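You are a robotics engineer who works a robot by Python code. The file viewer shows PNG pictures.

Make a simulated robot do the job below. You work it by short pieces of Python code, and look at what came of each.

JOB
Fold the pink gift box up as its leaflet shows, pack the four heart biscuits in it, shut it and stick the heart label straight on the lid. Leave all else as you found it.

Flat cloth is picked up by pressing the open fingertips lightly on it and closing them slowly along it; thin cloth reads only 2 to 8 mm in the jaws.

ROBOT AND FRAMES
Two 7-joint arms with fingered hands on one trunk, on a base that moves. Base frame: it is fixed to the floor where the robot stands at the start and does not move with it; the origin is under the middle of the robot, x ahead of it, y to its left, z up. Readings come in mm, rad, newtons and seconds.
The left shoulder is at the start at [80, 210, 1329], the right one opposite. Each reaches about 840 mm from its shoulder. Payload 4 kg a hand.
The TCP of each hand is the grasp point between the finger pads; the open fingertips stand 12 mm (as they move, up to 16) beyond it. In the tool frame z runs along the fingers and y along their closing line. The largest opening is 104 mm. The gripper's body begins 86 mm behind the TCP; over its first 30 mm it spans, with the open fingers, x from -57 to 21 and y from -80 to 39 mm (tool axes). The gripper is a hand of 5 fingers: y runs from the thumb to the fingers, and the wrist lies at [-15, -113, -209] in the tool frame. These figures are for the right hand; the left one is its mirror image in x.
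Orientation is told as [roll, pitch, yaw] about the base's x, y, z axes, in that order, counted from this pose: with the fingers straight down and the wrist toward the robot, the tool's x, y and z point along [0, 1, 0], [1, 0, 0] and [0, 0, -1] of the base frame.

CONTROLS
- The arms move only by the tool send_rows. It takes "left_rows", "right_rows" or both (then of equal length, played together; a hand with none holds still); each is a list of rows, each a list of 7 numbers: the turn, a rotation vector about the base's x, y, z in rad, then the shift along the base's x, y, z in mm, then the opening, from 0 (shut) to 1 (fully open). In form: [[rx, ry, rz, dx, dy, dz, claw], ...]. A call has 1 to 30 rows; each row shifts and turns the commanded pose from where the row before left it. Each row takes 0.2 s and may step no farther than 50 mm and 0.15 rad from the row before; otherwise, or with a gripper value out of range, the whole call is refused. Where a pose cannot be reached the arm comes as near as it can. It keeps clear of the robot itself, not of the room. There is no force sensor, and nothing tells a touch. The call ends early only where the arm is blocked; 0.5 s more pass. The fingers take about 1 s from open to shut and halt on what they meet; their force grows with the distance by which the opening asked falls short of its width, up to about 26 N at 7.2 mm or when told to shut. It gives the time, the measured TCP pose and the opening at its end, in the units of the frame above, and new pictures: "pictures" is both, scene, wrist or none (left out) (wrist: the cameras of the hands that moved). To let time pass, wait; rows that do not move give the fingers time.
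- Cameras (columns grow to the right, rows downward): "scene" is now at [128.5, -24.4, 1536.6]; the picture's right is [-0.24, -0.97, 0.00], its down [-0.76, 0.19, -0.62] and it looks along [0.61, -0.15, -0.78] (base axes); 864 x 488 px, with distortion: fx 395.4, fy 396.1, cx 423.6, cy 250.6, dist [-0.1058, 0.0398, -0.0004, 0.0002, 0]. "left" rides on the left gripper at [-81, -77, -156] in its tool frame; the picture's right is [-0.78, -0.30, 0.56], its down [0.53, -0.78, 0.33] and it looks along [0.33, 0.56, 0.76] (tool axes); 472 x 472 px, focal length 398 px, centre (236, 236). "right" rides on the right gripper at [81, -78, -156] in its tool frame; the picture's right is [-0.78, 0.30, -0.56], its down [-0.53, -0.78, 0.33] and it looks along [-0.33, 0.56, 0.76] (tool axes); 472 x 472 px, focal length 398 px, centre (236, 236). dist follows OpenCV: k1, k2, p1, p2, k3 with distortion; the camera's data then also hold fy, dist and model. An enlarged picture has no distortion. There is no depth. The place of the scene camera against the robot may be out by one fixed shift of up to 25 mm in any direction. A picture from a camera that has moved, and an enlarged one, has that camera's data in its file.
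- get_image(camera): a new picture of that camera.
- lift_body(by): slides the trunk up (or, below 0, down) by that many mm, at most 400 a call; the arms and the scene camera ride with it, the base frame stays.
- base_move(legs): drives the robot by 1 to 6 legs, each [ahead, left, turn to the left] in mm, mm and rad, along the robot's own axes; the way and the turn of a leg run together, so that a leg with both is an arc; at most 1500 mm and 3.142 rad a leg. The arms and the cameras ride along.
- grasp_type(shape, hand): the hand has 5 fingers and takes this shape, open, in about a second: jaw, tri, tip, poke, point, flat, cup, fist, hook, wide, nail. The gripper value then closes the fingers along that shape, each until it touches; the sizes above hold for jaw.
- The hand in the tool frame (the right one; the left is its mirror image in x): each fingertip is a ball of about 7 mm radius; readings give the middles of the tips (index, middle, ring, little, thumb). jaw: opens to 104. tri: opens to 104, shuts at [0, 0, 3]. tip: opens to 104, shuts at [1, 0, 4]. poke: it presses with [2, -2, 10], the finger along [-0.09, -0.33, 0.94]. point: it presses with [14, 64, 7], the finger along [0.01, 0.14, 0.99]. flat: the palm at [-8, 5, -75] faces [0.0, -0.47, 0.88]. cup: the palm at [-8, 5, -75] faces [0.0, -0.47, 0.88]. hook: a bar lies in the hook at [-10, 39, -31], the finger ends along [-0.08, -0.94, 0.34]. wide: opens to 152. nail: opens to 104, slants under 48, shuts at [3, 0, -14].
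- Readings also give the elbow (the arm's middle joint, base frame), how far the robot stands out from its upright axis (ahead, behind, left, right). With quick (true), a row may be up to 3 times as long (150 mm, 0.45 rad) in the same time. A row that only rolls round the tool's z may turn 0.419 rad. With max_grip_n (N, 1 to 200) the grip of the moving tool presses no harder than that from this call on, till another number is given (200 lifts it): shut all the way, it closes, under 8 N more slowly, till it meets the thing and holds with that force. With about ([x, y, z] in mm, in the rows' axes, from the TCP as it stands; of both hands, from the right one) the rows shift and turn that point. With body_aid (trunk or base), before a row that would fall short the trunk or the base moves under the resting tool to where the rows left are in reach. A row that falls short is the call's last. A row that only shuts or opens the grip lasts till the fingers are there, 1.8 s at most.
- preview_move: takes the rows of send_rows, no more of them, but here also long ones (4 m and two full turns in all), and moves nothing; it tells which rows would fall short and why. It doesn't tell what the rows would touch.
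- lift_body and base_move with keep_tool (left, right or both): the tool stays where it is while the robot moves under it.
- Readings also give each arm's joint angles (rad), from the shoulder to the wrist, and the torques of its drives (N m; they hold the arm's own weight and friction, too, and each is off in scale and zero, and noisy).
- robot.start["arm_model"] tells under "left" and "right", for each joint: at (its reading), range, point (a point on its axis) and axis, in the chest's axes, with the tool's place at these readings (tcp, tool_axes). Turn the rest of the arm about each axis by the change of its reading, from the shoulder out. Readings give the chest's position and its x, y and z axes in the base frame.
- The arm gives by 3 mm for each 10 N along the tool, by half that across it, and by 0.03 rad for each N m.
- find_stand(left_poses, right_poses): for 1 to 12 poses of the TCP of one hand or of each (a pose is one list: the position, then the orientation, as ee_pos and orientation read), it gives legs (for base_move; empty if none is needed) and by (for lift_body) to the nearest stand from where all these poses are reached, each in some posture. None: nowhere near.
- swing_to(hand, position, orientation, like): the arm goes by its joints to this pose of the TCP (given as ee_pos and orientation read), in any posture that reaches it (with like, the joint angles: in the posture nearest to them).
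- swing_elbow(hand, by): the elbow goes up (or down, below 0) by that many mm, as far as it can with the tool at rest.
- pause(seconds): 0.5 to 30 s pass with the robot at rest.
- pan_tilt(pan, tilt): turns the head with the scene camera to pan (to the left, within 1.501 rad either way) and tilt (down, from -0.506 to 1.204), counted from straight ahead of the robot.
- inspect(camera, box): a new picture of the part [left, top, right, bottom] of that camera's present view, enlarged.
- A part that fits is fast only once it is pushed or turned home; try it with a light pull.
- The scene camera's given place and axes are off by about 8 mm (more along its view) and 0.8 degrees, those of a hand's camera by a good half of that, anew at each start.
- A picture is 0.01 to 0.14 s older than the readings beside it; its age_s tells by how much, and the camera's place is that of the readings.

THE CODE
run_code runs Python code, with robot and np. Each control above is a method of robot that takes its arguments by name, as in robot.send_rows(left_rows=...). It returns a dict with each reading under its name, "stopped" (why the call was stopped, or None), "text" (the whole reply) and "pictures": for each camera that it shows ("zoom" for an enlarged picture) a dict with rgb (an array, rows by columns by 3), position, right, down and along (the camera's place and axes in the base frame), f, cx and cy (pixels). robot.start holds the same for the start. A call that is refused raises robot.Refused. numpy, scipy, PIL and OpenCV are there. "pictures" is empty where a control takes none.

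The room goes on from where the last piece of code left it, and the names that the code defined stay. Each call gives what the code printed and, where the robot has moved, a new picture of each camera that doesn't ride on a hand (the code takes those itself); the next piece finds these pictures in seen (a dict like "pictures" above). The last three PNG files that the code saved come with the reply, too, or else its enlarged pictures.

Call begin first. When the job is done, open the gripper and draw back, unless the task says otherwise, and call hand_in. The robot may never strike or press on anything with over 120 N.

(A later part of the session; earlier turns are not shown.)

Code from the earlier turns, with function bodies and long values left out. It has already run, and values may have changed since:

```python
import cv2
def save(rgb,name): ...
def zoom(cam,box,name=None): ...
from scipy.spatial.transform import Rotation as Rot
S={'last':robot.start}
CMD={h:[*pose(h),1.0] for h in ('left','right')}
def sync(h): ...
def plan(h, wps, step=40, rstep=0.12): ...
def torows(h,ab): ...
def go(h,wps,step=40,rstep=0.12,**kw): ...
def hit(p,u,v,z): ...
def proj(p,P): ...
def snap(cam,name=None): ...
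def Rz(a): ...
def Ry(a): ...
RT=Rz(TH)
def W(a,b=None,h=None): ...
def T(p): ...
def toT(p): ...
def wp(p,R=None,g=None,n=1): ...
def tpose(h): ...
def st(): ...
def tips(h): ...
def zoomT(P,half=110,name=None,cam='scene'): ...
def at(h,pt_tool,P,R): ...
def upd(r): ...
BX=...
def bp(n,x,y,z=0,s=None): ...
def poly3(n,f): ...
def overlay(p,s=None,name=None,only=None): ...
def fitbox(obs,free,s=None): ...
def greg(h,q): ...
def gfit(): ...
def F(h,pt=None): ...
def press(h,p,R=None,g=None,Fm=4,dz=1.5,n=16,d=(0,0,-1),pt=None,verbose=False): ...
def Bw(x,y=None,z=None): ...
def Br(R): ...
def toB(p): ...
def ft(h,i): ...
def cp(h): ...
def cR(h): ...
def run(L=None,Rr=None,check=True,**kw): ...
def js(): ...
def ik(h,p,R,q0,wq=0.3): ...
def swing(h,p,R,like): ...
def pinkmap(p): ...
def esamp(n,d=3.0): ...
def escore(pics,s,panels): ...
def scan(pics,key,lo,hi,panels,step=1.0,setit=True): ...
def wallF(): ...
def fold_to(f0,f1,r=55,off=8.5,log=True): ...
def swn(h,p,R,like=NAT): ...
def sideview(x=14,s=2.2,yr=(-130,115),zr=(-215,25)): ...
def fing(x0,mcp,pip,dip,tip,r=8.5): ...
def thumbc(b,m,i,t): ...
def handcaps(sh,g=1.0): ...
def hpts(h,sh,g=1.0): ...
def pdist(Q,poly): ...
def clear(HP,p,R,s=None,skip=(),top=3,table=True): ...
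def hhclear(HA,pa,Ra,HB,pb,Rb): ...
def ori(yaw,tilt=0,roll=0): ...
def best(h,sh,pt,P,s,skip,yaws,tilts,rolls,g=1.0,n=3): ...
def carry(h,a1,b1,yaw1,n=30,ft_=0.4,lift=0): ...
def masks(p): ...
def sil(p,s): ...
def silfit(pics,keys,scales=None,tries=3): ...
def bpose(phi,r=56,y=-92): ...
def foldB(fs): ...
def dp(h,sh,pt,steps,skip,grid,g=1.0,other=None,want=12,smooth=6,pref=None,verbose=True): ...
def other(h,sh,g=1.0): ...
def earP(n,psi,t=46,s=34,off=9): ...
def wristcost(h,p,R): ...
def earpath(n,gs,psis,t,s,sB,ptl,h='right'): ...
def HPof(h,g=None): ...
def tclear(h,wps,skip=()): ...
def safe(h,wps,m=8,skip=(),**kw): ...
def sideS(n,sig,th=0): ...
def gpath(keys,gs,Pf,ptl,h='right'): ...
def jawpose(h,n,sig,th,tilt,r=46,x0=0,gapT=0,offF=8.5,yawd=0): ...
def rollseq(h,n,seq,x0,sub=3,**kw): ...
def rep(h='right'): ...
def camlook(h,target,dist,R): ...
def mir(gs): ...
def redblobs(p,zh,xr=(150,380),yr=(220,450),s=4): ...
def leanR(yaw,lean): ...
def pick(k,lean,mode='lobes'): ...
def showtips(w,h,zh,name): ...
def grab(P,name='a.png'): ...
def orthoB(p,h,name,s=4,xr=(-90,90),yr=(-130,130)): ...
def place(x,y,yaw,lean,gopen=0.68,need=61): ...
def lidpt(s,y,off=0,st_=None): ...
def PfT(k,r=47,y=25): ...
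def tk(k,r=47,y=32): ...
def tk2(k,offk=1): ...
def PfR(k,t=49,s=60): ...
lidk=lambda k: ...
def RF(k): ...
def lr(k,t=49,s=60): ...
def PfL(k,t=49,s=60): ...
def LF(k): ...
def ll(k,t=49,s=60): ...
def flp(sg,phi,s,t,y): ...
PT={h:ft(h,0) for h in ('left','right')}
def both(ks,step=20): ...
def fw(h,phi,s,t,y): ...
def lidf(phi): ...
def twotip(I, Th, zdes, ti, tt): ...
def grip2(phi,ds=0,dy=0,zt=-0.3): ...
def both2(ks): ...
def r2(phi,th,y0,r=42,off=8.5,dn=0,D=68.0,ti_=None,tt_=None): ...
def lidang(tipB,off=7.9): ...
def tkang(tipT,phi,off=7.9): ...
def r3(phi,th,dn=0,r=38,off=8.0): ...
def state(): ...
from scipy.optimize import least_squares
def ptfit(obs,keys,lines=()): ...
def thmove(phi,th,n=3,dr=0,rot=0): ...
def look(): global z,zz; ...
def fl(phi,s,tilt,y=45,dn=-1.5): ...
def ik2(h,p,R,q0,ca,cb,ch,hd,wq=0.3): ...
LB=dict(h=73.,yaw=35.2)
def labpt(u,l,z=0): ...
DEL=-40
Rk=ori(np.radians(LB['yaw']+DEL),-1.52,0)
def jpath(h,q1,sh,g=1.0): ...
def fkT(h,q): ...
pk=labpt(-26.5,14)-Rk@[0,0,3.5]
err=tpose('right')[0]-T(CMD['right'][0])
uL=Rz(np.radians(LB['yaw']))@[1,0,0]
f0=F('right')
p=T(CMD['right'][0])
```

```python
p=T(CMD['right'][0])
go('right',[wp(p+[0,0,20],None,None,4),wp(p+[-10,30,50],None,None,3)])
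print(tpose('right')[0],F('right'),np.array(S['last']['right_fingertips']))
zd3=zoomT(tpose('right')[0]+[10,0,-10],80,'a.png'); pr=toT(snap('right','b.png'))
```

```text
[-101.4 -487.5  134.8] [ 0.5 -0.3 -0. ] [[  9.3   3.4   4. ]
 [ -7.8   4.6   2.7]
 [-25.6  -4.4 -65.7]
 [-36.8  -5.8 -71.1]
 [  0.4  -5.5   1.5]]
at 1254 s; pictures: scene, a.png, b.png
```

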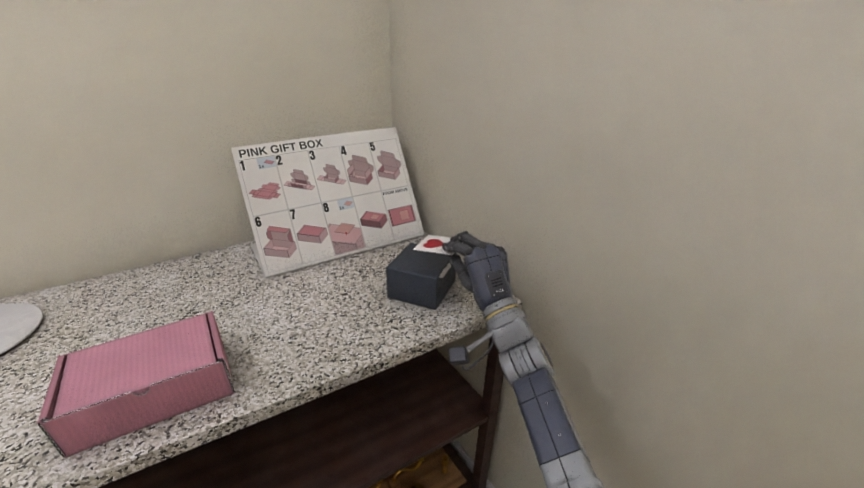

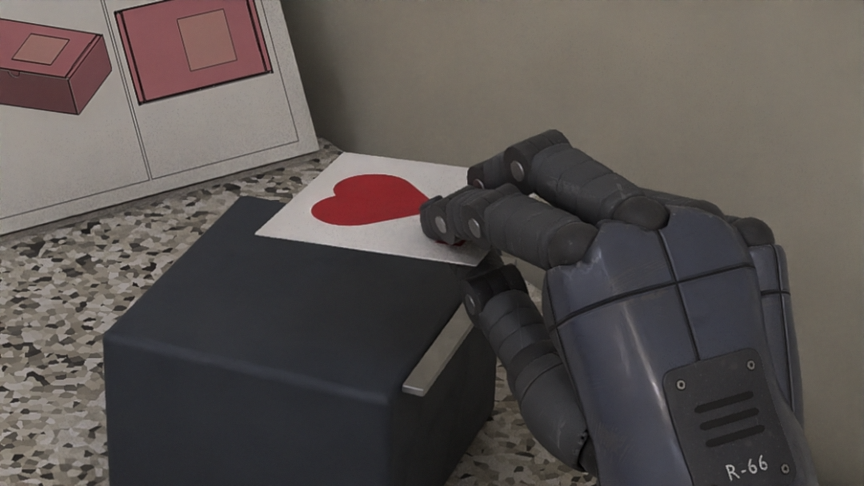

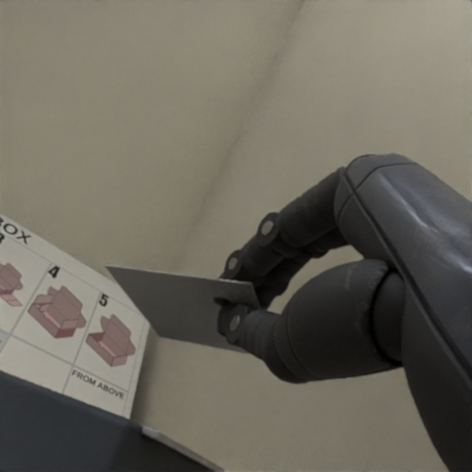

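```python
go('right',[wp([-130,-420,190]),wp([-150,-300,200])],step=25); js()
r=upd(robot.lift_body(by=100)); print(r['stopped']); sync('left'); sync('right'); CMD['right'][2]=0.0
upd(robot.pan_tilt(pan=0.0,tilt=0.75))
c=T(S['last']['chest position']); print(c, CMD['right'][2],CMD['left'][2])
r=upd(robot.base_move(legs=[[0,200,0],[float(-690-c[0]),float(330-c[1]-200),-0.52]])); print(r['stopped']); sync('left'); sync('right'); CMD['right'][2]=0.0
st(); js()
```

```text
left [1.126, 1.091, -0.749, 1.635, 1.468, -1.765, -0.11] elbow [-580.6  424.2   75.2]
right [0.363, 0.284, -0.213, 1.794, -0.258, 0.099, 0.346] elbow [-614.4 -263.1  -63.7]
chest [-756.5  -26.3  228.9] out [623.0, 270.0, 514.0, 326.0]
None
[-754.3  -25.2  328.1] 0.0 1.0
None
left T [-113.4  352.2  191.5] ori [-0.3, -0.002, -1.014] gap 0.0 poke | err [0. 0. 0.] rot err 0.000
right T [-258.  -222.   297.4] ori [-0.008, -1.518, -0.59] gap 0.1 tri | err [0. 0. 0.] rot err 0.000
t 1263.5 stopped None
left [1.122, 1.089, -0.744, 1.635, 1.466, -1.768, -0.108] elbow [-281.   616.   173.8]
right [0.356, 0.284, -0.204, 1.796, -0.295, 0.099, 0.382] elbow [-653.7   36.6   35.2]
chest [-655.   311.9  328.3] out [623.0, 270.0, 514.0, 326.0]
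at 1264 s; pictures: scene
```

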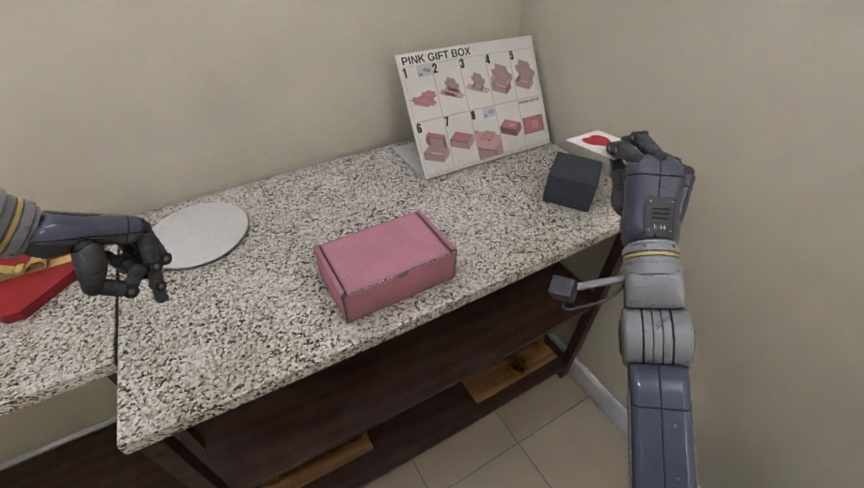

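```python
z=zoomT(Bw(0,0,50),130); BXo=dict(BX); silfit([z],['a','b','yaw'],[3,3,1.5]); overlay(z,None,'o.png',['Lid','F','SL2','SR2'])
Rh=Br(Ry(np.radians(10))@ori(np.radians(DEL),-1.52,0)); ph_=Bw(-45,-5,175)
go('right',[wp([-200,-120,250],None),wp(ph_,Rh)],step=30); js()
zs=zoomT(tpose('right')[0]+[20,-10,0],70,'a.png')
zr=dict(zoom('right',[90,220,290,420],'b.png')); zr['cam']='right'; zr=toT(zr)
```

```text
{'a': -51.5, 'b': 24.6, 'yaw': 0.8}
left [1.122, 1.091, -0.744, 1.637, 1.466, -1.768, -0.106] elbow [-281.   616.   173.8]
right [-1.225, 0.586, 0.97, 1.265, 0.258, 0.583, -0.967] elbow [-580.4  205.    73.3]
chest [-654.9  310.5  328.6] out [649.0, 270.0, 515.0, 295.0]
at 1267 s; pictures: scene, o.png, a.png, b.png
```

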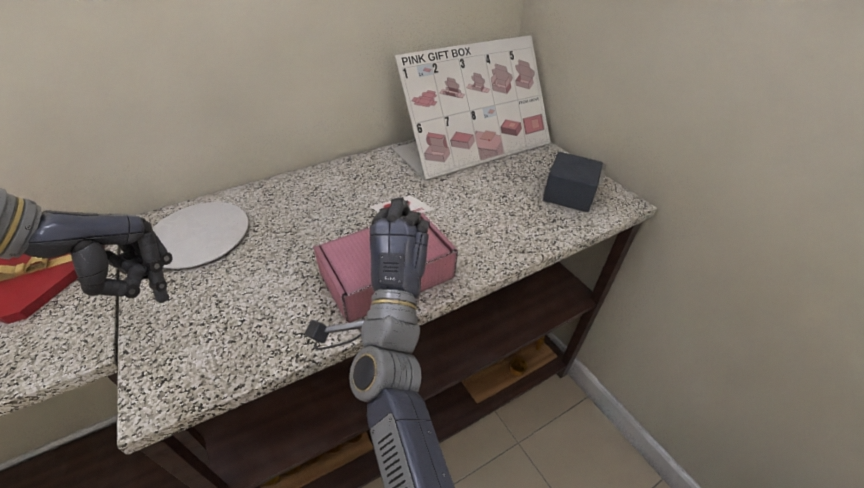

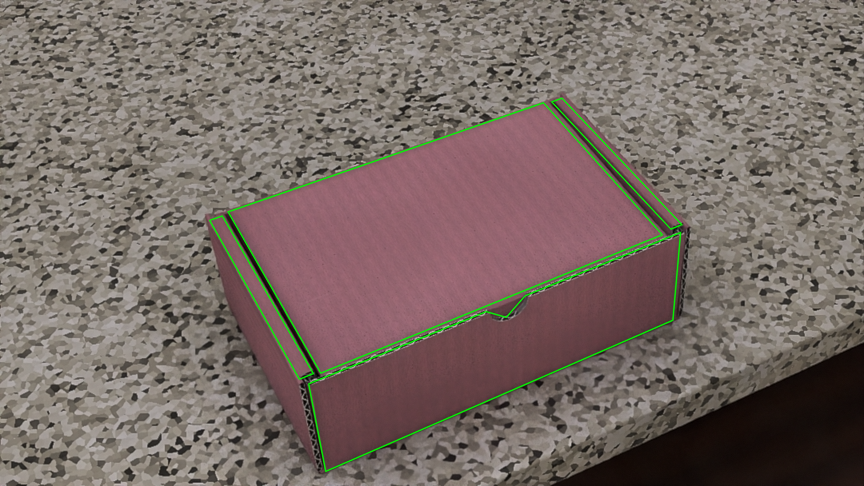

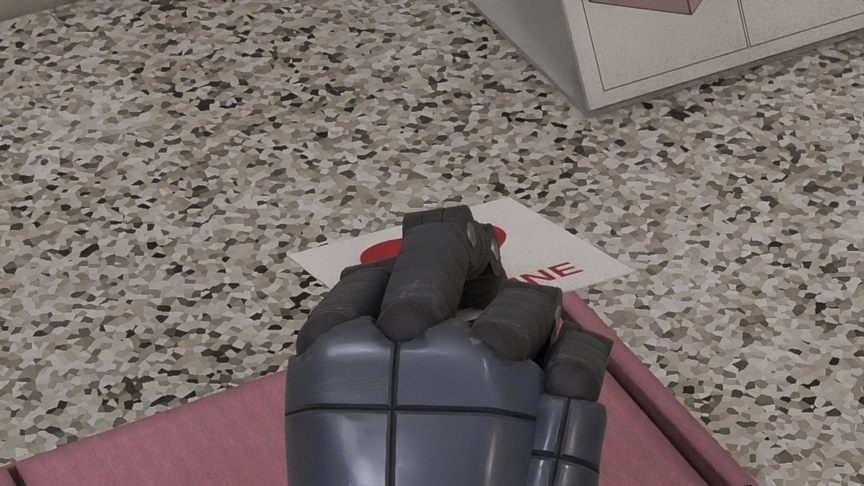

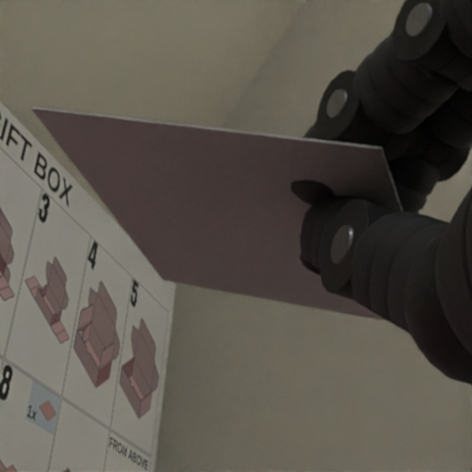

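```python
CN={'TL':(38,38),'TR':(38,-38),'BR':(-38,-38),'BL':(-38,38)}
def labfit(obs,lines,x0,wshift=0.15,tp=None):
    p,R=tp or tpose('right'); pics=[]
    for o in obs+lines:
        if not any(o[0] is q for q in pics) and o[0]['cam']!='right': pics.append(o[0])
    def sh(x,pic):
        for i,q in enumerate(pics):
            if q is pic: return x[6+3*i:9+3*i]
        return np.zeros(3)
    def P(x,c): return p+R@(x[:3]+Rot.from_rotvec(x[3:6]).as_matrix()@[*CN[c],0])
    def res(x):
        out=[]
        for pic,c,uv in obs:
            X=P(x,c)+sh(x,pic); d=(X-pic['position'])@pic['along']; out+=list((proj(pic,X)[0]-uv)*d/pic['f'])
        for pic,c0,c1,uv in lines:
            A=P(x,c0)+sh(x,pic);B_=P(x,c1)+sh(x,pic); a_=proj(pic,A)[0];b_=proj(pic,B_)[0]; t_=(b_-a_)/np.linalg.norm(b_-a_); d=((A+B_)/2-pic['position'])@pic['along']
            v=np.array(uv)-a_; out.append((t_[0]*v[1]-t_[1]*v[0])*d/pic['f'])
        return np.r_[out,x[6:]*wshift*0.3]
    r=least_squares(res,np.r_[x0,np.zeros(3*len(pics))]); print('res',r.fun.round(1),'shift',r.x[6:])
    return r.x[:6]
Rl0=Rk.T@Rz(np.radians(LB['yaw'])); x0=np.r_[Rk.T@(LB['c']-pk),Rot.from_matrix(Rl0).as_rotvec()]
XL=labfit([(zr,'TL',(33,109)),(zr,'BL',(382,147)),(zr,'TR',(163,279)),(zs,'TL',(288,255)),(zs,'TR',(508,197)),(zs,'BR',(636,271))],[(zr,'TR','BR',(378,318)),(zr,'BL','BR',(402,210))],x0)
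def labinfo(XL,p=None,R=None):
    if p is None: p,R=tpose('right')
    Rl=Rot.from_rotvec(XL[3:]).as_matrix()
    print('corners(box)',{c:toB(p+R@(XL[:3]+Rl@[*CN[c],0])).round(1).tolist() for c in CN})
    print('label rpy in box',np.degrees(Rot.from_matrix(Br(np.eye(3)).T@R@Rl).as_euler('xyz')).round(1))
Rl=Rot.from_rotvec(XL[3:]).as_matrix(); print(XL[:3],Rl.round(3).tolist()); print('tips in label frame',((np.array(S['last']['right_fingertips'])-XL[:3])@Rl).round(1))
labinfo(XL)
```

```text
res [ 0.  -0.2 -0.   0.2 -0.   0.1 -0.   0.   0.2  0.1 -0.2 -0.1  0.   0.  -0.3 -0.1  0. ] shift [-6.5 -2.3  0.1]
[ 6.8 -2.6 31.2] [[0.649, 0.761, -0.003], [-0.039, 0.037, 0.999], [0.76, -0.648, 0.054]]
tips in label frame [[ -19.3   19.7    4.5]
 [ -31.4    7.3    5.3]
 [ -94.6   38.    -6.9]
 [-105.9   32.9   -8.6]
 [ -26.6   14.2   -4.5]]
corners(box) {'TL': [19.3, 16.5, 159.2], 'TR': [19.2, -59.4, 154.2], 'BR': [-54.5, -60.5, 172.8], 'BL': [-54.4, 15.3, 177.8]}
label rpy in box [ 3.9 14.2  0.9]
at 1267 s; pictures: none, as the robot has not moved
```

```python
BX.update(a=-45.2,b=26.8,yaw=0.75,Lid=90.5)
HL=70.6
def place(al,dz=0,dx=0,dy=0,dyaw=0,XL_=None):
    X=XL if XL_ is None else XL_
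    Rl=Rot.from_rotvec(X[3:]).as_matrix(); Rw=Br(Rz(np.radians(dyaw))@Ry(np.radians(al)))
    c=Bw(38+dx,-20+dy,HL+dz)-Rw@[38,0,0]; R=Rw@Rl.T
    return c-R@X[:3],R
for al in (16,18,20,22,24,26):
    p,R=place(al); print(al,toB(p),clear(hpts('right','jaw',0.0),p,R,None,(),3),clear(hpts('right','jaw',0.08),p,R,None,(),1))
def wristcost(h,p,R):
    sg=1 if h=='left' else -1; w=p+R@[15*sg,-113,-209]; c=T(S['last']['chest position']); C=RT.T@np.array(S['last']['chest axes']).T; wl=C.T@(w-c)
    d=np.linalg.norm(wl-[77,210*sg,0]); return max(0,d-570)+max(0,250-d)+0.3*max(0,215-np.hypot(*wl[:2]))+0.1*max(0,-sg*wl[1]-30)
p,R=place(22)
gL=dp('left','poke',PT['left'],[(Bw(28,-20,82),BX)],[('ind2','Lid')],[np.arange(-1.5,0.01,0.3),np.arange(-0.3,0.61,0.3),np.arange(-0.9,0.31,0.3)],other=(hpts('right','jaw',0.1),p,R),want=20,pref=np.array([-0.7,0.1,-0.3]))[0]
ab=plan('right',[wp(*place(22,25)),wp(*place(22,0))]); print(robot.preview_move(right_rows=torows('right',ab))['text'][:300])
```

```text
16 [-25.4  -4.9  89.7] [(-10.7, 'th0', 'F'), (-8.8, 'cam0', 'table'), (-6.5, 'th1', 'Lid')] [(-10.4, 'th0', 'F')]
18 [-24.7  -4.9  91.9] [(-8.1, 'th0', 'F'), (-3.8, 'th0', 'Lid'), (-3.8, 'th0', 'Tk')] [(-9.1, 'th0', 'F')]
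20 [-23.9  -4.9  94.1] [(-4.6, 'th0', 'F'), (-1.3, 'th0', 'Lid'), (-1.3, 'th0', 'Tk')] [(-5.9, 'th0', 'F')]
22 [-23.1  -4.9  96.3] [(-0.9, 'th0', 'F'), (1.7, 'th0', 'Lid'), (1.7, 'th0', 'Tk')] [(-2.3, 'th0', 'F')]
24 [-22.1  -4.9  98.4] [(2.7, 'th0', 'F'), (5.0, 'th0', 'Lid'), (5.0, 'th0', 'Tk')] [(1.3, 'th0', 'F')]
26 [-21.1  -4.9 100.5] [(6.4, 'th0', 'F'), (8.3, 'th0', 'Lid'), (8.3, 'th0', 'Tk')] [(5.0, 'th0', 'F')]
0 [-0.9, -0.3, -0.6] ([(19.5, 'lit1', 'B'), (19.5, 'lit1', 'Lid')], 19.9, 0)
every row is in reach
right fingertips at the last pose, as now bent (base frame): [[670.0, 86.0, 897.0], [661.0, 72.0, 902.0], [594.0, 93.0, 914.0], [584.0, 85.0, 918.0], [661.0, 79.0, 890.0]]
at 1267 s; pictures: scene
```

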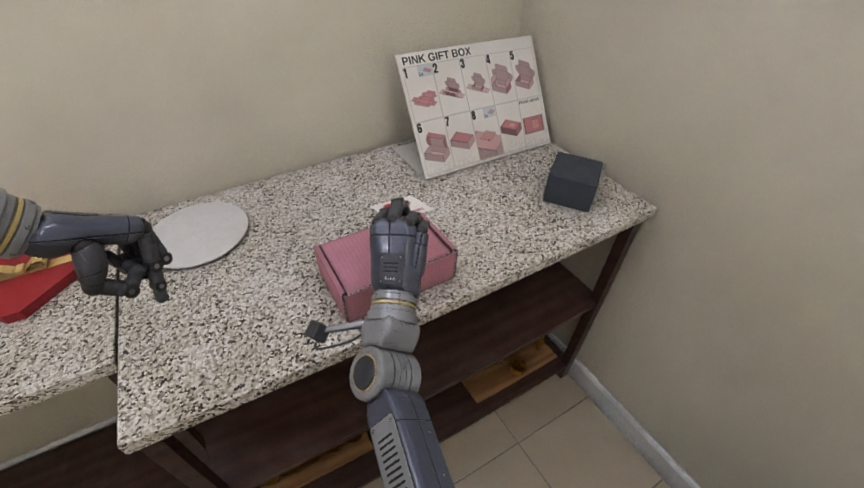

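```python
AL=26
safe('right',[wp(*place(AL,45)),wp(*place(AL,12),None,3)],m=5,step=20) if S['last']['right_shape']!='tri' else None
_hc=handcaps
def handcaps(sh,g=1.0):
    if sh=='tri':
        C=_hc('tip',g); C['mid']=_hc('jaw',g)['mid']; return C
    return _hc(sh,g)
safe('right',[wp(*place(AL,45)),wp(*place(AL,12),None,3)],m=5,step=20)
labinfo(XL)
p,R=place(AL)
gL=dp('left','poke',PT['left'],[(Bw(31,-20,81),BX)],[('ind2','Lid')],[np.arange(-1.5,0.01,0.15),np.arange(-0.3,0.61,0.15),np.arange(-0.9,0.31,0.15)],other=(hpts('right','tri',0.1),p,R),want=18,pref=np.array([-0.8,0.1,-0.4]))[0]
RLp=ori(*gL); pLp=at('left',PT['left'],Bw(31,-20,81),RLp)
safe('left',[wp(pLp+[0,120,110],RLp),wp(pLp+[15,15,55])],m=8)
js()
pl=toT(snap('left','b.png')); zs=zoomT(Bw(0,-20,80),90,'a.png')
```

```text
clearance ((18.4, 'th0', 'F'), 5, 6) (156.9, 'cam0', 'ind2')
corners(box) {'TL': [36.3, 15.3, 82.1], 'TR': [36.3, -60.7, 82.3], 'BR': [-32.2, -60.6, 115.4], 'BL': [-32.2, 15.4, 115.2]}
label rpy in box [-0.2 25.8 -0.1]
0 [-0.9, -0.15, -0.6] ([(18.5, 'ind1', 'Lid'), (19.7, 'ring1', 'B')], 21.7, 0)
clearance ((57.6, 'ind2', 'Lid'), 24, 25) (48.7, 'ind2', 'ind2')
left [0.253, 1.264, -0.698, 0.602, 1.431, -1.103, -0.232] elbow [-210.7  396.3  225.8]
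right [-1.15, 0.62, 0.962, 1.098, 0.197, 0.541, -1.051] elbow [-568.9  200.7   79.4]
chest [-653.5  311.5  328.9] out [776.0, 270.0, 364.0, 298.0]
at 1271 s; pictures: scene, b.png, a.png
```

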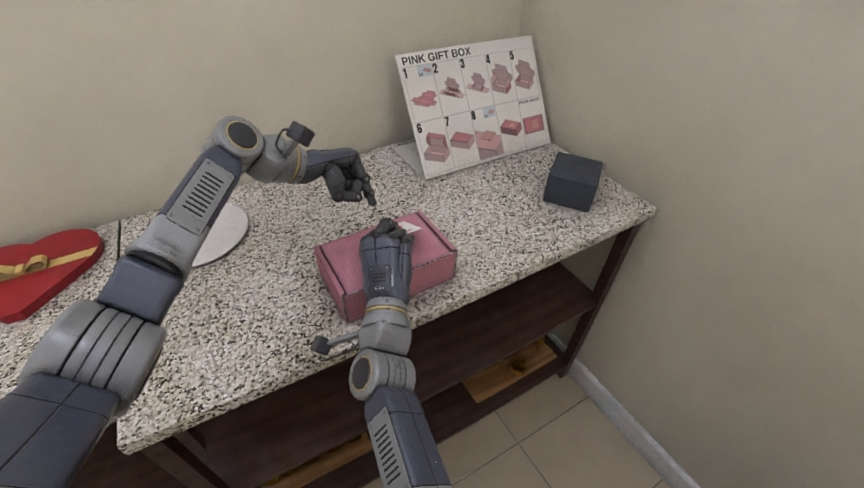

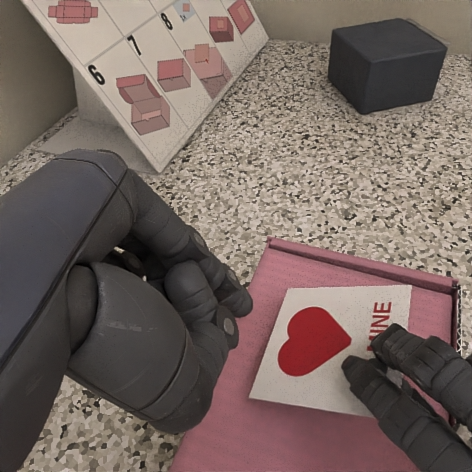

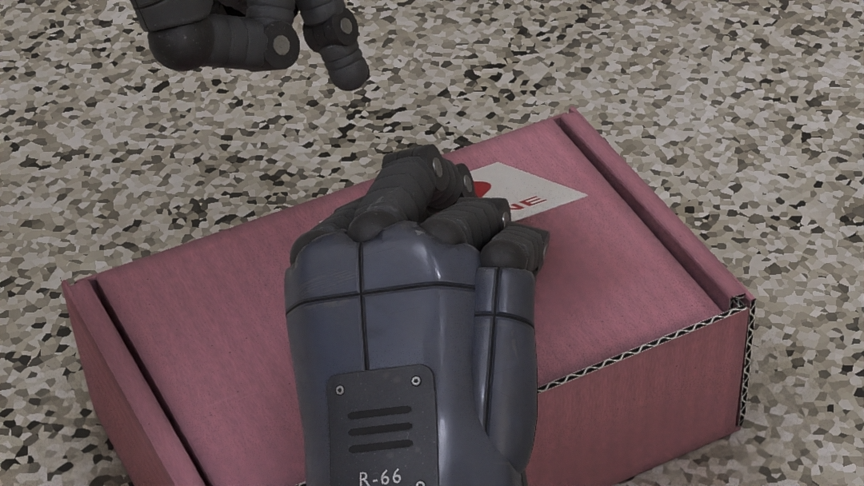

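```python
zl=dict(zoom('left',[222,222,472,472])); zl['cam']='left'; zl=toT(zl)
im=overlay(zl,None,None,['Lid','SR2','F'])
p,R=tpose('right'); Rl=Rot.from_rotvec(XL[3:]).as_matrix()
LC=np.array([p+R@(XL[:3]+Rl@[*CN[c],0]) for c in ('TL','TR','BR','BL')])
cv2.polylines(im,[np.round(proj(zl,LC)*8).astype(np.int32)],True,(0,200,255),1,cv2.LINE_AA,3)
save(cv2.resize(im,None,fx=2,fy=2,interpolation=cv2.INTER_CUBIC),'a.png'); print(proj(zl,LC)*2)
```

```text
[[101.3 657.7]
 [247.9 243.1]
 [712.  228.9]
 [655.6 746.6]]
at 1271 s; pictures: a.png
```

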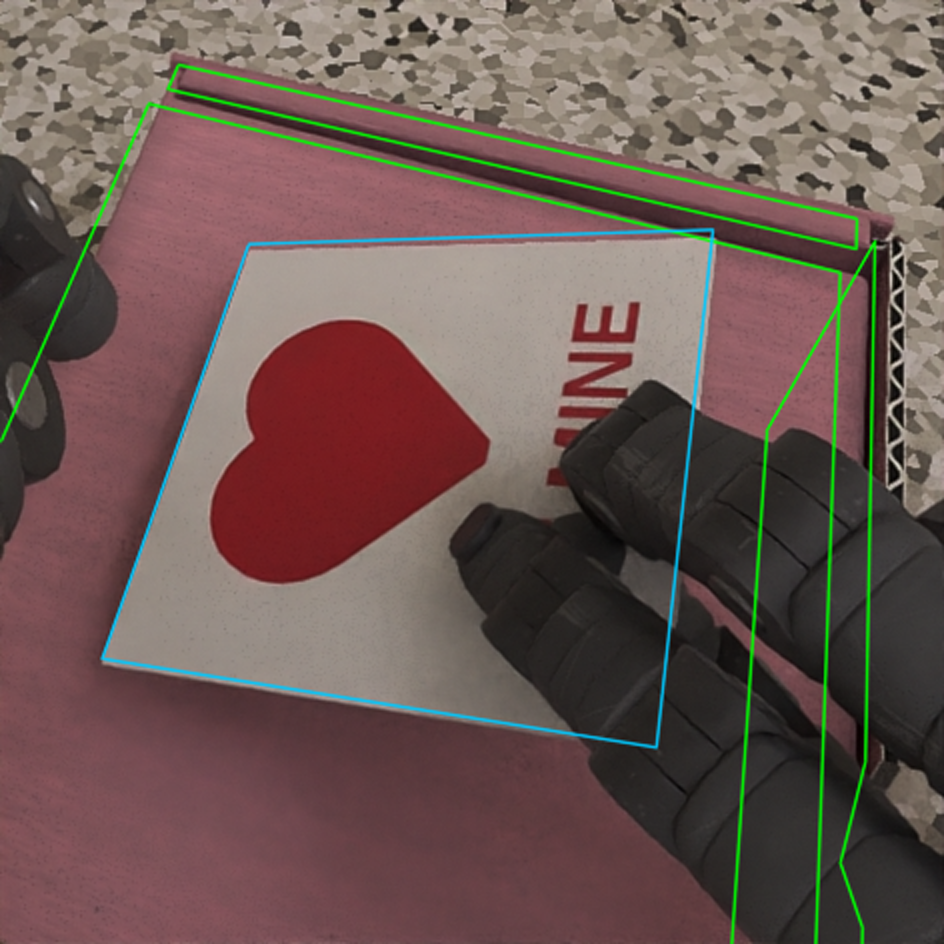

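```python
BX.update(a=-48.2)
go('right',[wp(*place(AL,5,dx=2.5,dy=0.5),None,3)]); labinfo(XL)
go('right',[wp(*place(AL,0,dx=2.5,dy=0.5),None,4)]); labinfo(XL); print(F('right'))
def labview(name,box=(222,222,472,472)):
    global zl
    zl=dict(zoom('left',list(box))); zl['cam']='left'; zl=toT(zl)
    im=overlay(zl,None,None,['Lid','SR2','F'])
    p,R=tpose('right'); Rl=Rot.from_rotvec(XL[3:]).as_matrix()
    LC=np.array([p+R@(XL[:3]+Rl@[*CN[c],0]) for c in ('TL','TR','BR','BL')])
    cv2.polylines(im,[np.round(proj(zl,LC)*8).astype(np.int32)],True,(0,200,255),1,cv2.LINE_AA,3)
    save(cv2.resize(im,None,fx=2,fy=2,interpolation=cv2.INTER_CUBIC),name)
labview('a.png'); snap('right','b.png');
```

```text
corners(box) {'TL': [40.1, 16.1, 75.8], 'TR': [39.9, -59.9, 76.0], 'BR': [-28.5, -59.7, 109.1], 'BL': [-28.3, 16.3, 108.9]}
label rpy in box [-0.2 25.8 -0.2]
corners(box) {'TL': [40.7, 16.8, 72.0], 'TR': [40.4, -59.2, 72.2], 'BR': [-28.0, -58.9, 105.3], 'BL': [-27.8, 17.1, 105.1]}
label rpy in box [-0.2 25.8 -0.3]
[ 0.6 -0.2 -0.1]
at 1273 s; pictures: scene, a.png, b.png
```

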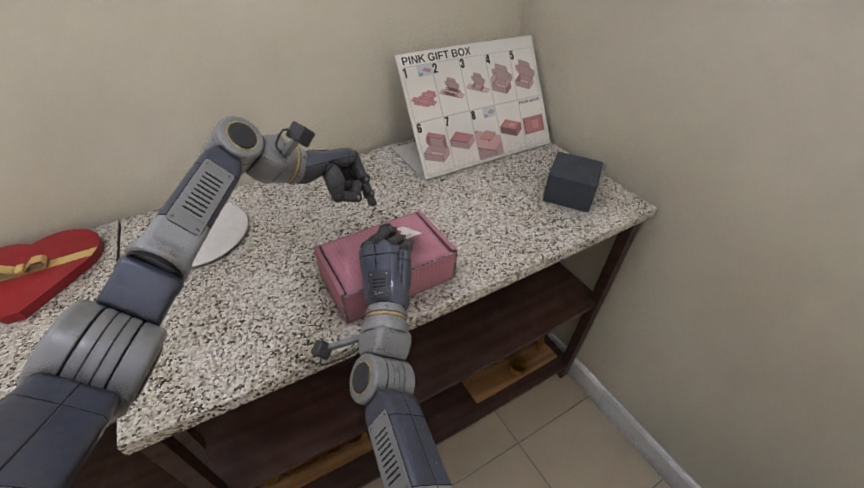

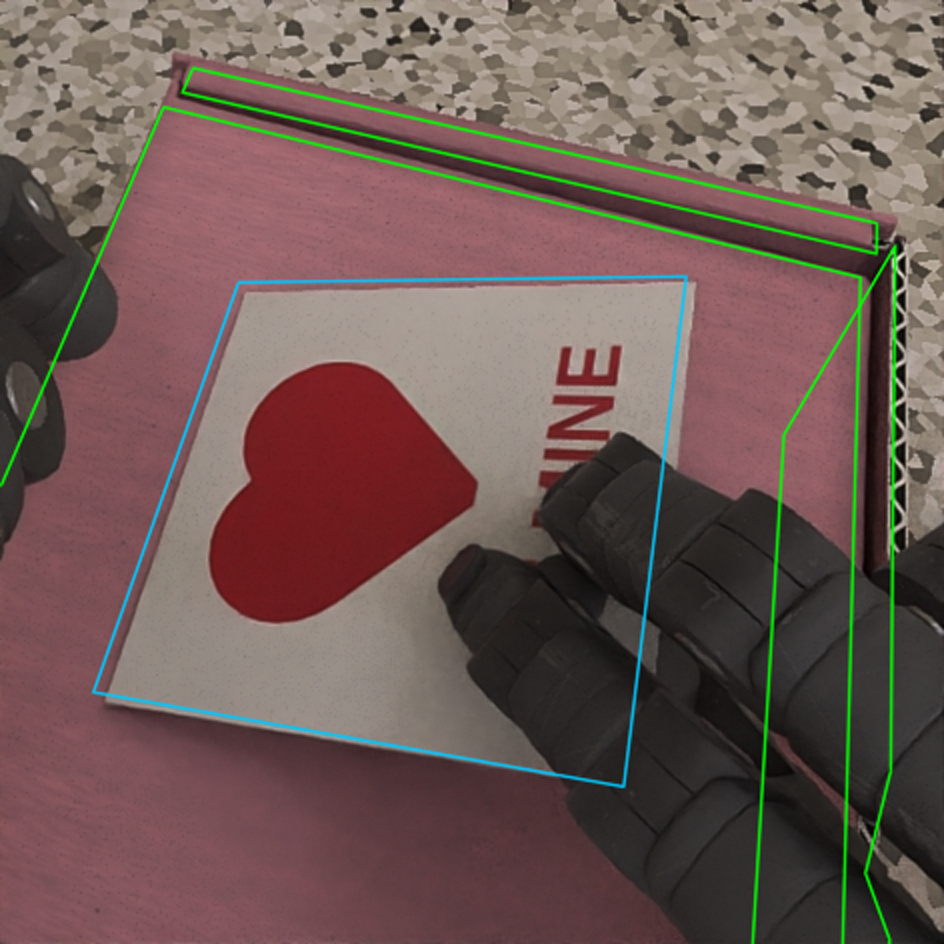

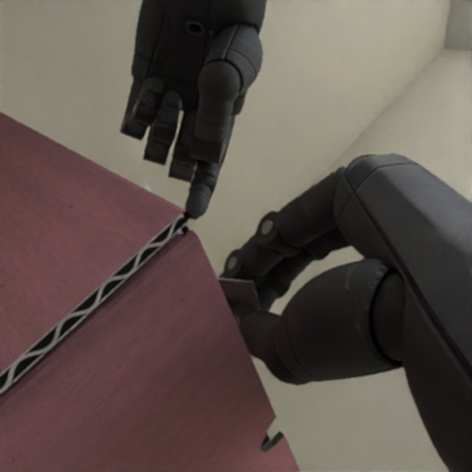

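```python
go('right',[wp(*place(AL,-2.0,dx=2.0,dy=-1.0,dyaw=0.2),None,4)]); labinfo(XL); print(F('right'))
labview('a.png')
pLp=at('left',PT['left'],Bw(31.5,-20,81),RLp)
safe('left',[wp(pLp+[6,3,25]),wp(pLp+[0,0,7],None,None,3)],m=5)
print(toB(tips('left')[0]))
labview('b.png',(170,170,420,420))
```

```text
corners(box) {'TL': [39.4, 15.9, 69.2], 'TR': [39.2, -60.1, 69.4], 'BR': [-29.2, -59.9, 102.5], 'BL': [-29.1, 16.1, 102.3]}
label rpy in box [-0.2 25.8 -0.2]
[ 0.3 -0.1  0. ]
clearance ((9.8, 'ind2', 'Lid'), 5, 6) (24.7, 'th1', 'ind2')
[ 33.  -21.2  89.1]
at 1275 s; pictures: scene, a.png, b.png
```

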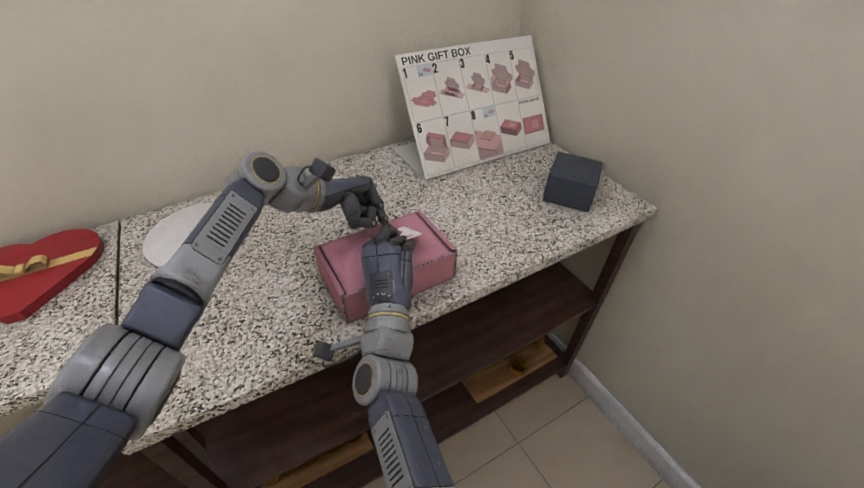

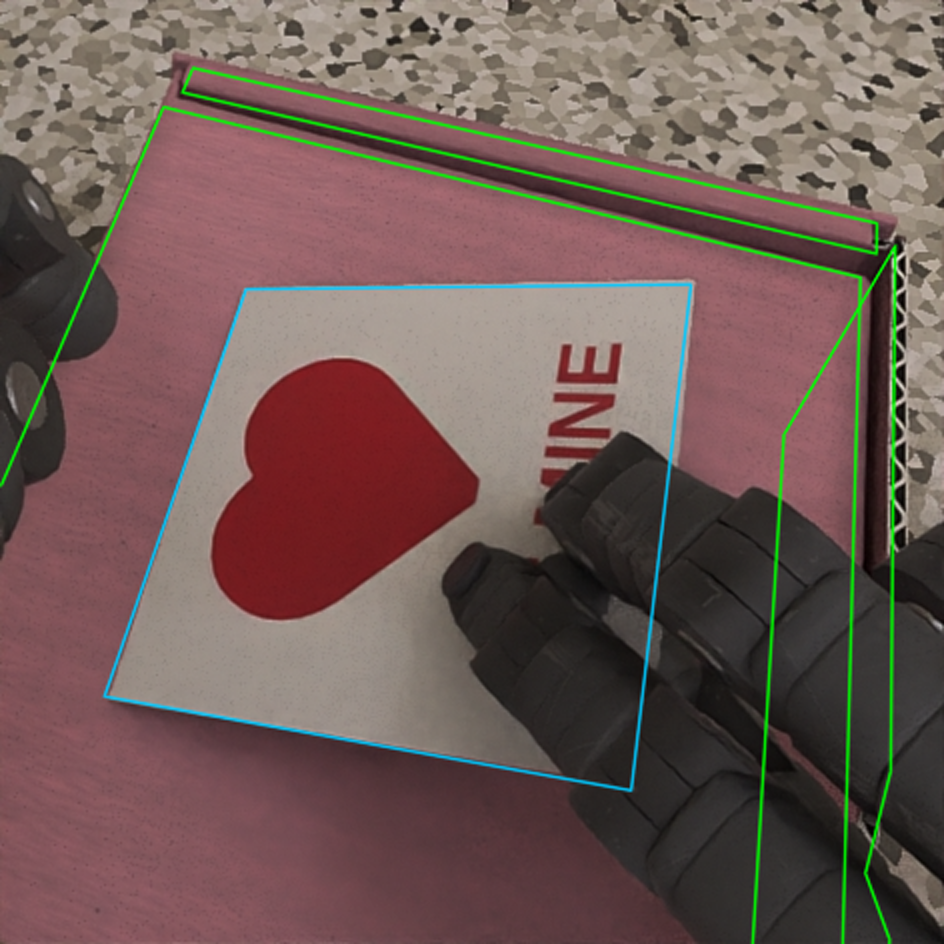

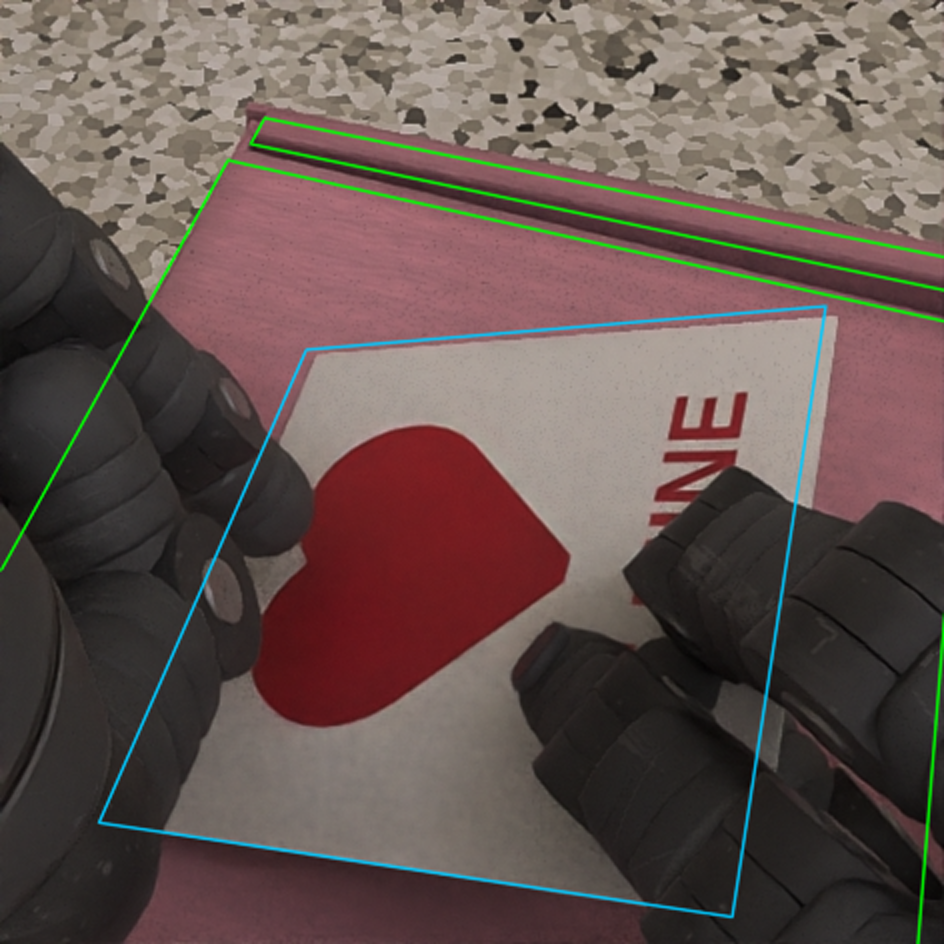

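```python
pLd=press('left',pLp+[-2,1,4],Fm=2.5,dz=1.2,n=9,pt=0,verbose=True)
print(toB(tips('left')[0]),F('right'))
labview('a.png',(170,170,420,420))
```

```text
cmd [-16.3  11.5  84.8] at [-14.4   9.8  86.5] F [-0.   1.1  0.7]
  cmd [-16.3  11.5  83.6] at [-15.3   9.5  85.7] F [-0.1  0.7  0.5]
  cmd [-16.3  11.5  82.4] at [-15.5  11.   83.7] F [0.1 0.8 1. ]
  cmd [-16.3  11.5  81.2] at [-15.9  11.3  83.5] F [0.3 1.6 2.6]
press left cmd [-16.3  11.5  81.2] at [-15.9  11.3  83.5] F [0.3 1.6 2.6] f0 [-0.1  0.4  0.1]
[ 29.6 -18.   82.5] [-0.2 -0.1 -0.2]
at 1278 s; pictures: scene, a.png
```

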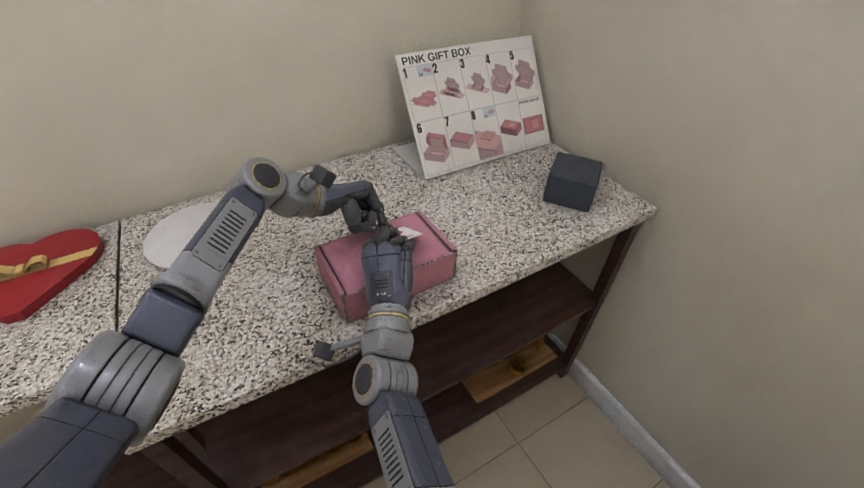

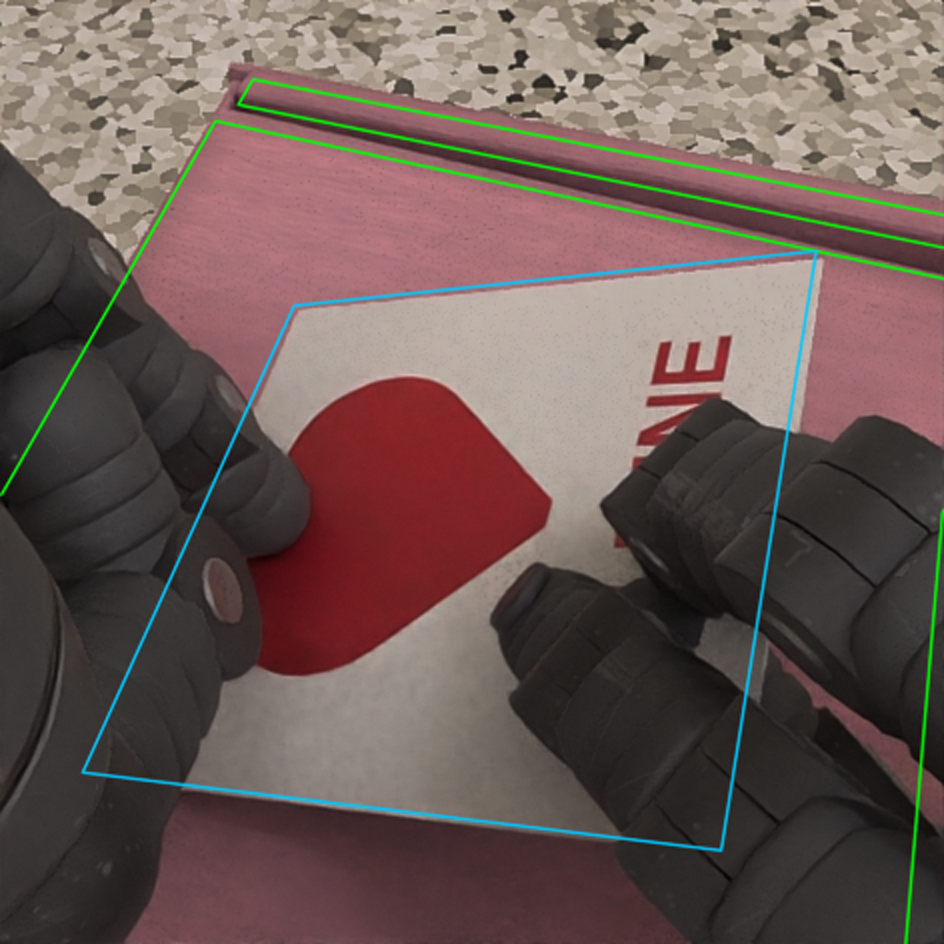

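```python
go('left',[wp(pLd+[0,0,-1.5])]); pLd=pLd+[0,0,-1.5]
pR=T(CMD['right'][0]); nL=Br(Ry(np.radians(AL)))@[0,0,1]
go('right',[wp(pR+nL*1.0,None,0.11,1),wp(pR+nL*3.5,None,0.11,2),wp(None,None,0.11,2)],max_grip_n=15)
print(S['last']['right_finger_gap'],np.array(S['last']['right_fingertips']),[toB(t).round(1).tolist() for t in tips('right')],F('right'),F('left'),toB(tips('left')[0]))
zl=dict(zoom('left',[170,170,420,420],'a.png')); snap('right','b.png');
```

```text
13.2 [[  8.8  12.1   2.4]
 [ -9.1  12.4   3.5]
 [-25.7  -7.1 -54.8]
 [-37.6  -7.9 -62. ]
 [ -0.2 -13.7   3.2]] [[-8.0, -2.1, 111.0], [-17.4, -16.4, 116.2], [-76.3, 7.5, 119.7], [-88.6, 3.0, 124.4], [-23.0, -10.6, 89.8]] [ 0.2 -0.1 -0.4] [1.2 0.3 3.2] [ 31.7 -19.4  81.3]
at 1281 s; pictures: scene, a.png, b.png
```

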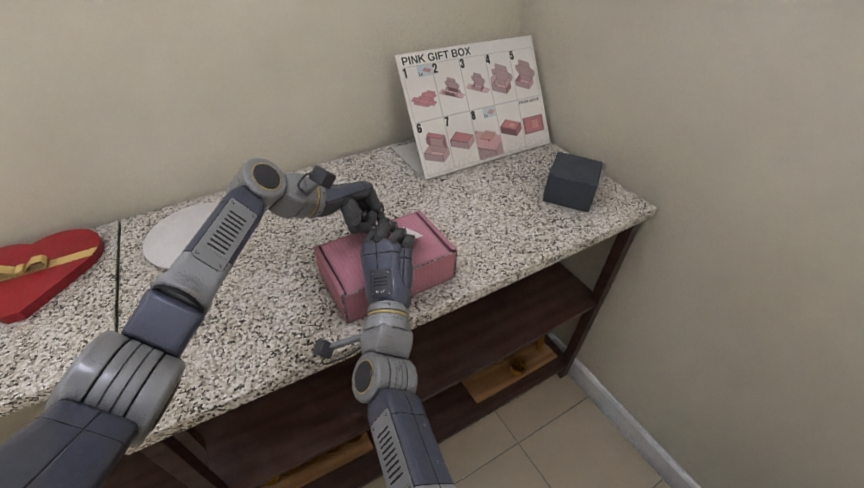

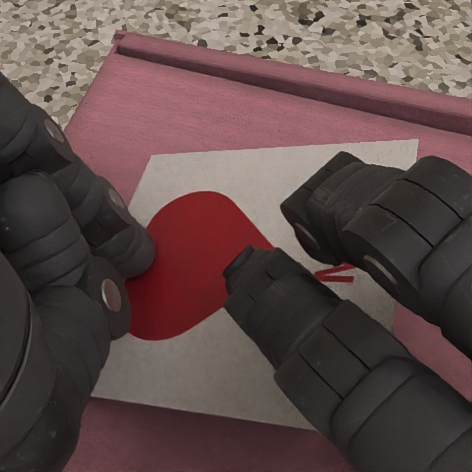

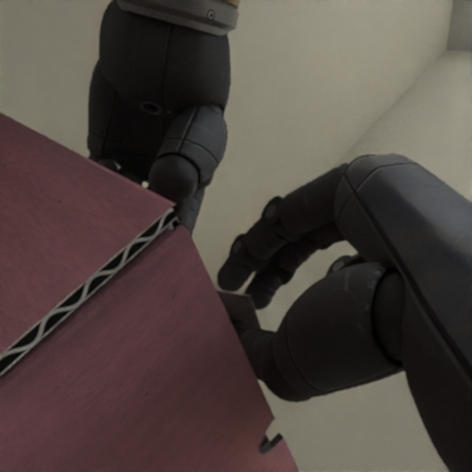

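```python
pR=T(CMD['right'][0]); RR_=CMD['right'][1]; RLL=CMD['left'][1]; xB=Br(np.eye(3))[:,0]
dxs=[2,4,6,8,10,12,14,16,18,21,25,30]; dzr=[0,0,-0.3,-0.8,-1.4,-2,-2.6,-3.2,-3.6,-4,-4,-3]; dzl=[0.2,0.4,0.6,0.9,1.2,1.6,2.1,2.6,3.1,3.6,4.0,4.2]
Rr=[(W(pR-xB*a_+[0,0,b_]),RR_,0.11) for a_,b_ in zip(dxs,dzr)]; L=[(W(pLd-[0,0,c_]),RLL,1.0) for c_ in dzl]
run(L,Rr); pLd=pLd-[0,0,4.2]
print([toB(t).round(1).tolist() for t in tips('right')],F('right'),F('left'),toB(tips('left')[0]))
zl=dict(zoom('left',[170,170,472,472],'a.png'))
```

```text
[[-37.0, -2.0, 106.9], [-46.5, -16.3, 112.0], [-105.3, 7.7, 115.3], [-117.7, 3.2, 120.0], [-52.0, -10.5, 85.6]] [-0.1  0.3 -0.4] [0.6 0.9 6.4] [ 30.7 -17.2  78.7]
at 1283 s; pictures: scene, a.png
```

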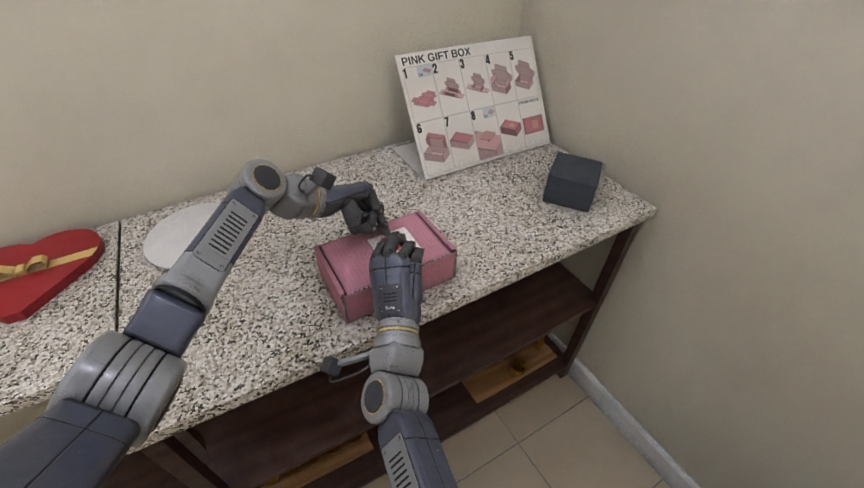

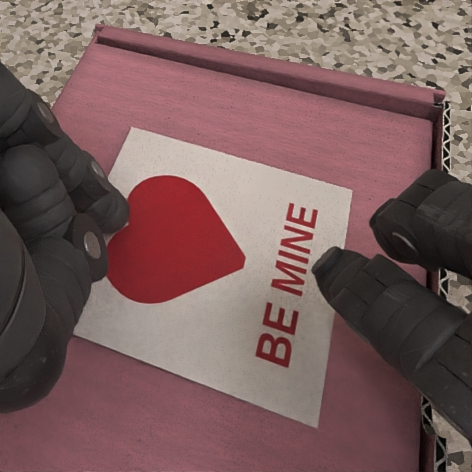

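```python
pR=T(CMD['right'][0]); go('right',[wp(pR-xB*30+[0,0,25]),wp(pR+[-120,-130,110],None,0.5)],step=30)
zl['cam']='left'; zlT=toT(zl)
Q={k:toB(hit(zlT,*uv,70.8)) for k,uv in dict(TR=(131,127),BR=(352,190),BL=(319,429),edgeL=(75,335)).items()}; print(Q)
print('right edge yaw',np.degrees(np.arctan2(*(Q['TR']-Q['BR'])[[1,0]])),'bottom edge',np.degrees(np.arctan2(*(Q['BL']-Q['BR'])[[1,0]]))-90)
G={k:toB(hit(zlT,*uv,70.8)) for k,uv in dict(lidBackR=(92,47),lidFrontR=(433,124),lidFront2=(425,300)).items()}; print(G)
zs=zoomT(Bw(0,0,60),110,'a.png')
```

```text
{'TR': array([ 37. , -62.1,  70.8]), 'BR': array([-39.4, -58.4,  70.8]), 'BL': array([-39.4,  16.8,  70.8]), 'edgeL': array([26.5, 15.2, 70.8])}
right edge yaw -2.7665839762466193 bottom edge -0.03181639035207695
{'lidBackR': array([ 66.6, -98.4,  70.8]), 'lidFrontR': array([-62.5, -95.4,  70.8]), 'lidFront2': array([-62.1, -26.6,  70.8])}
at 1286 s; pictures: scene, a.png
```

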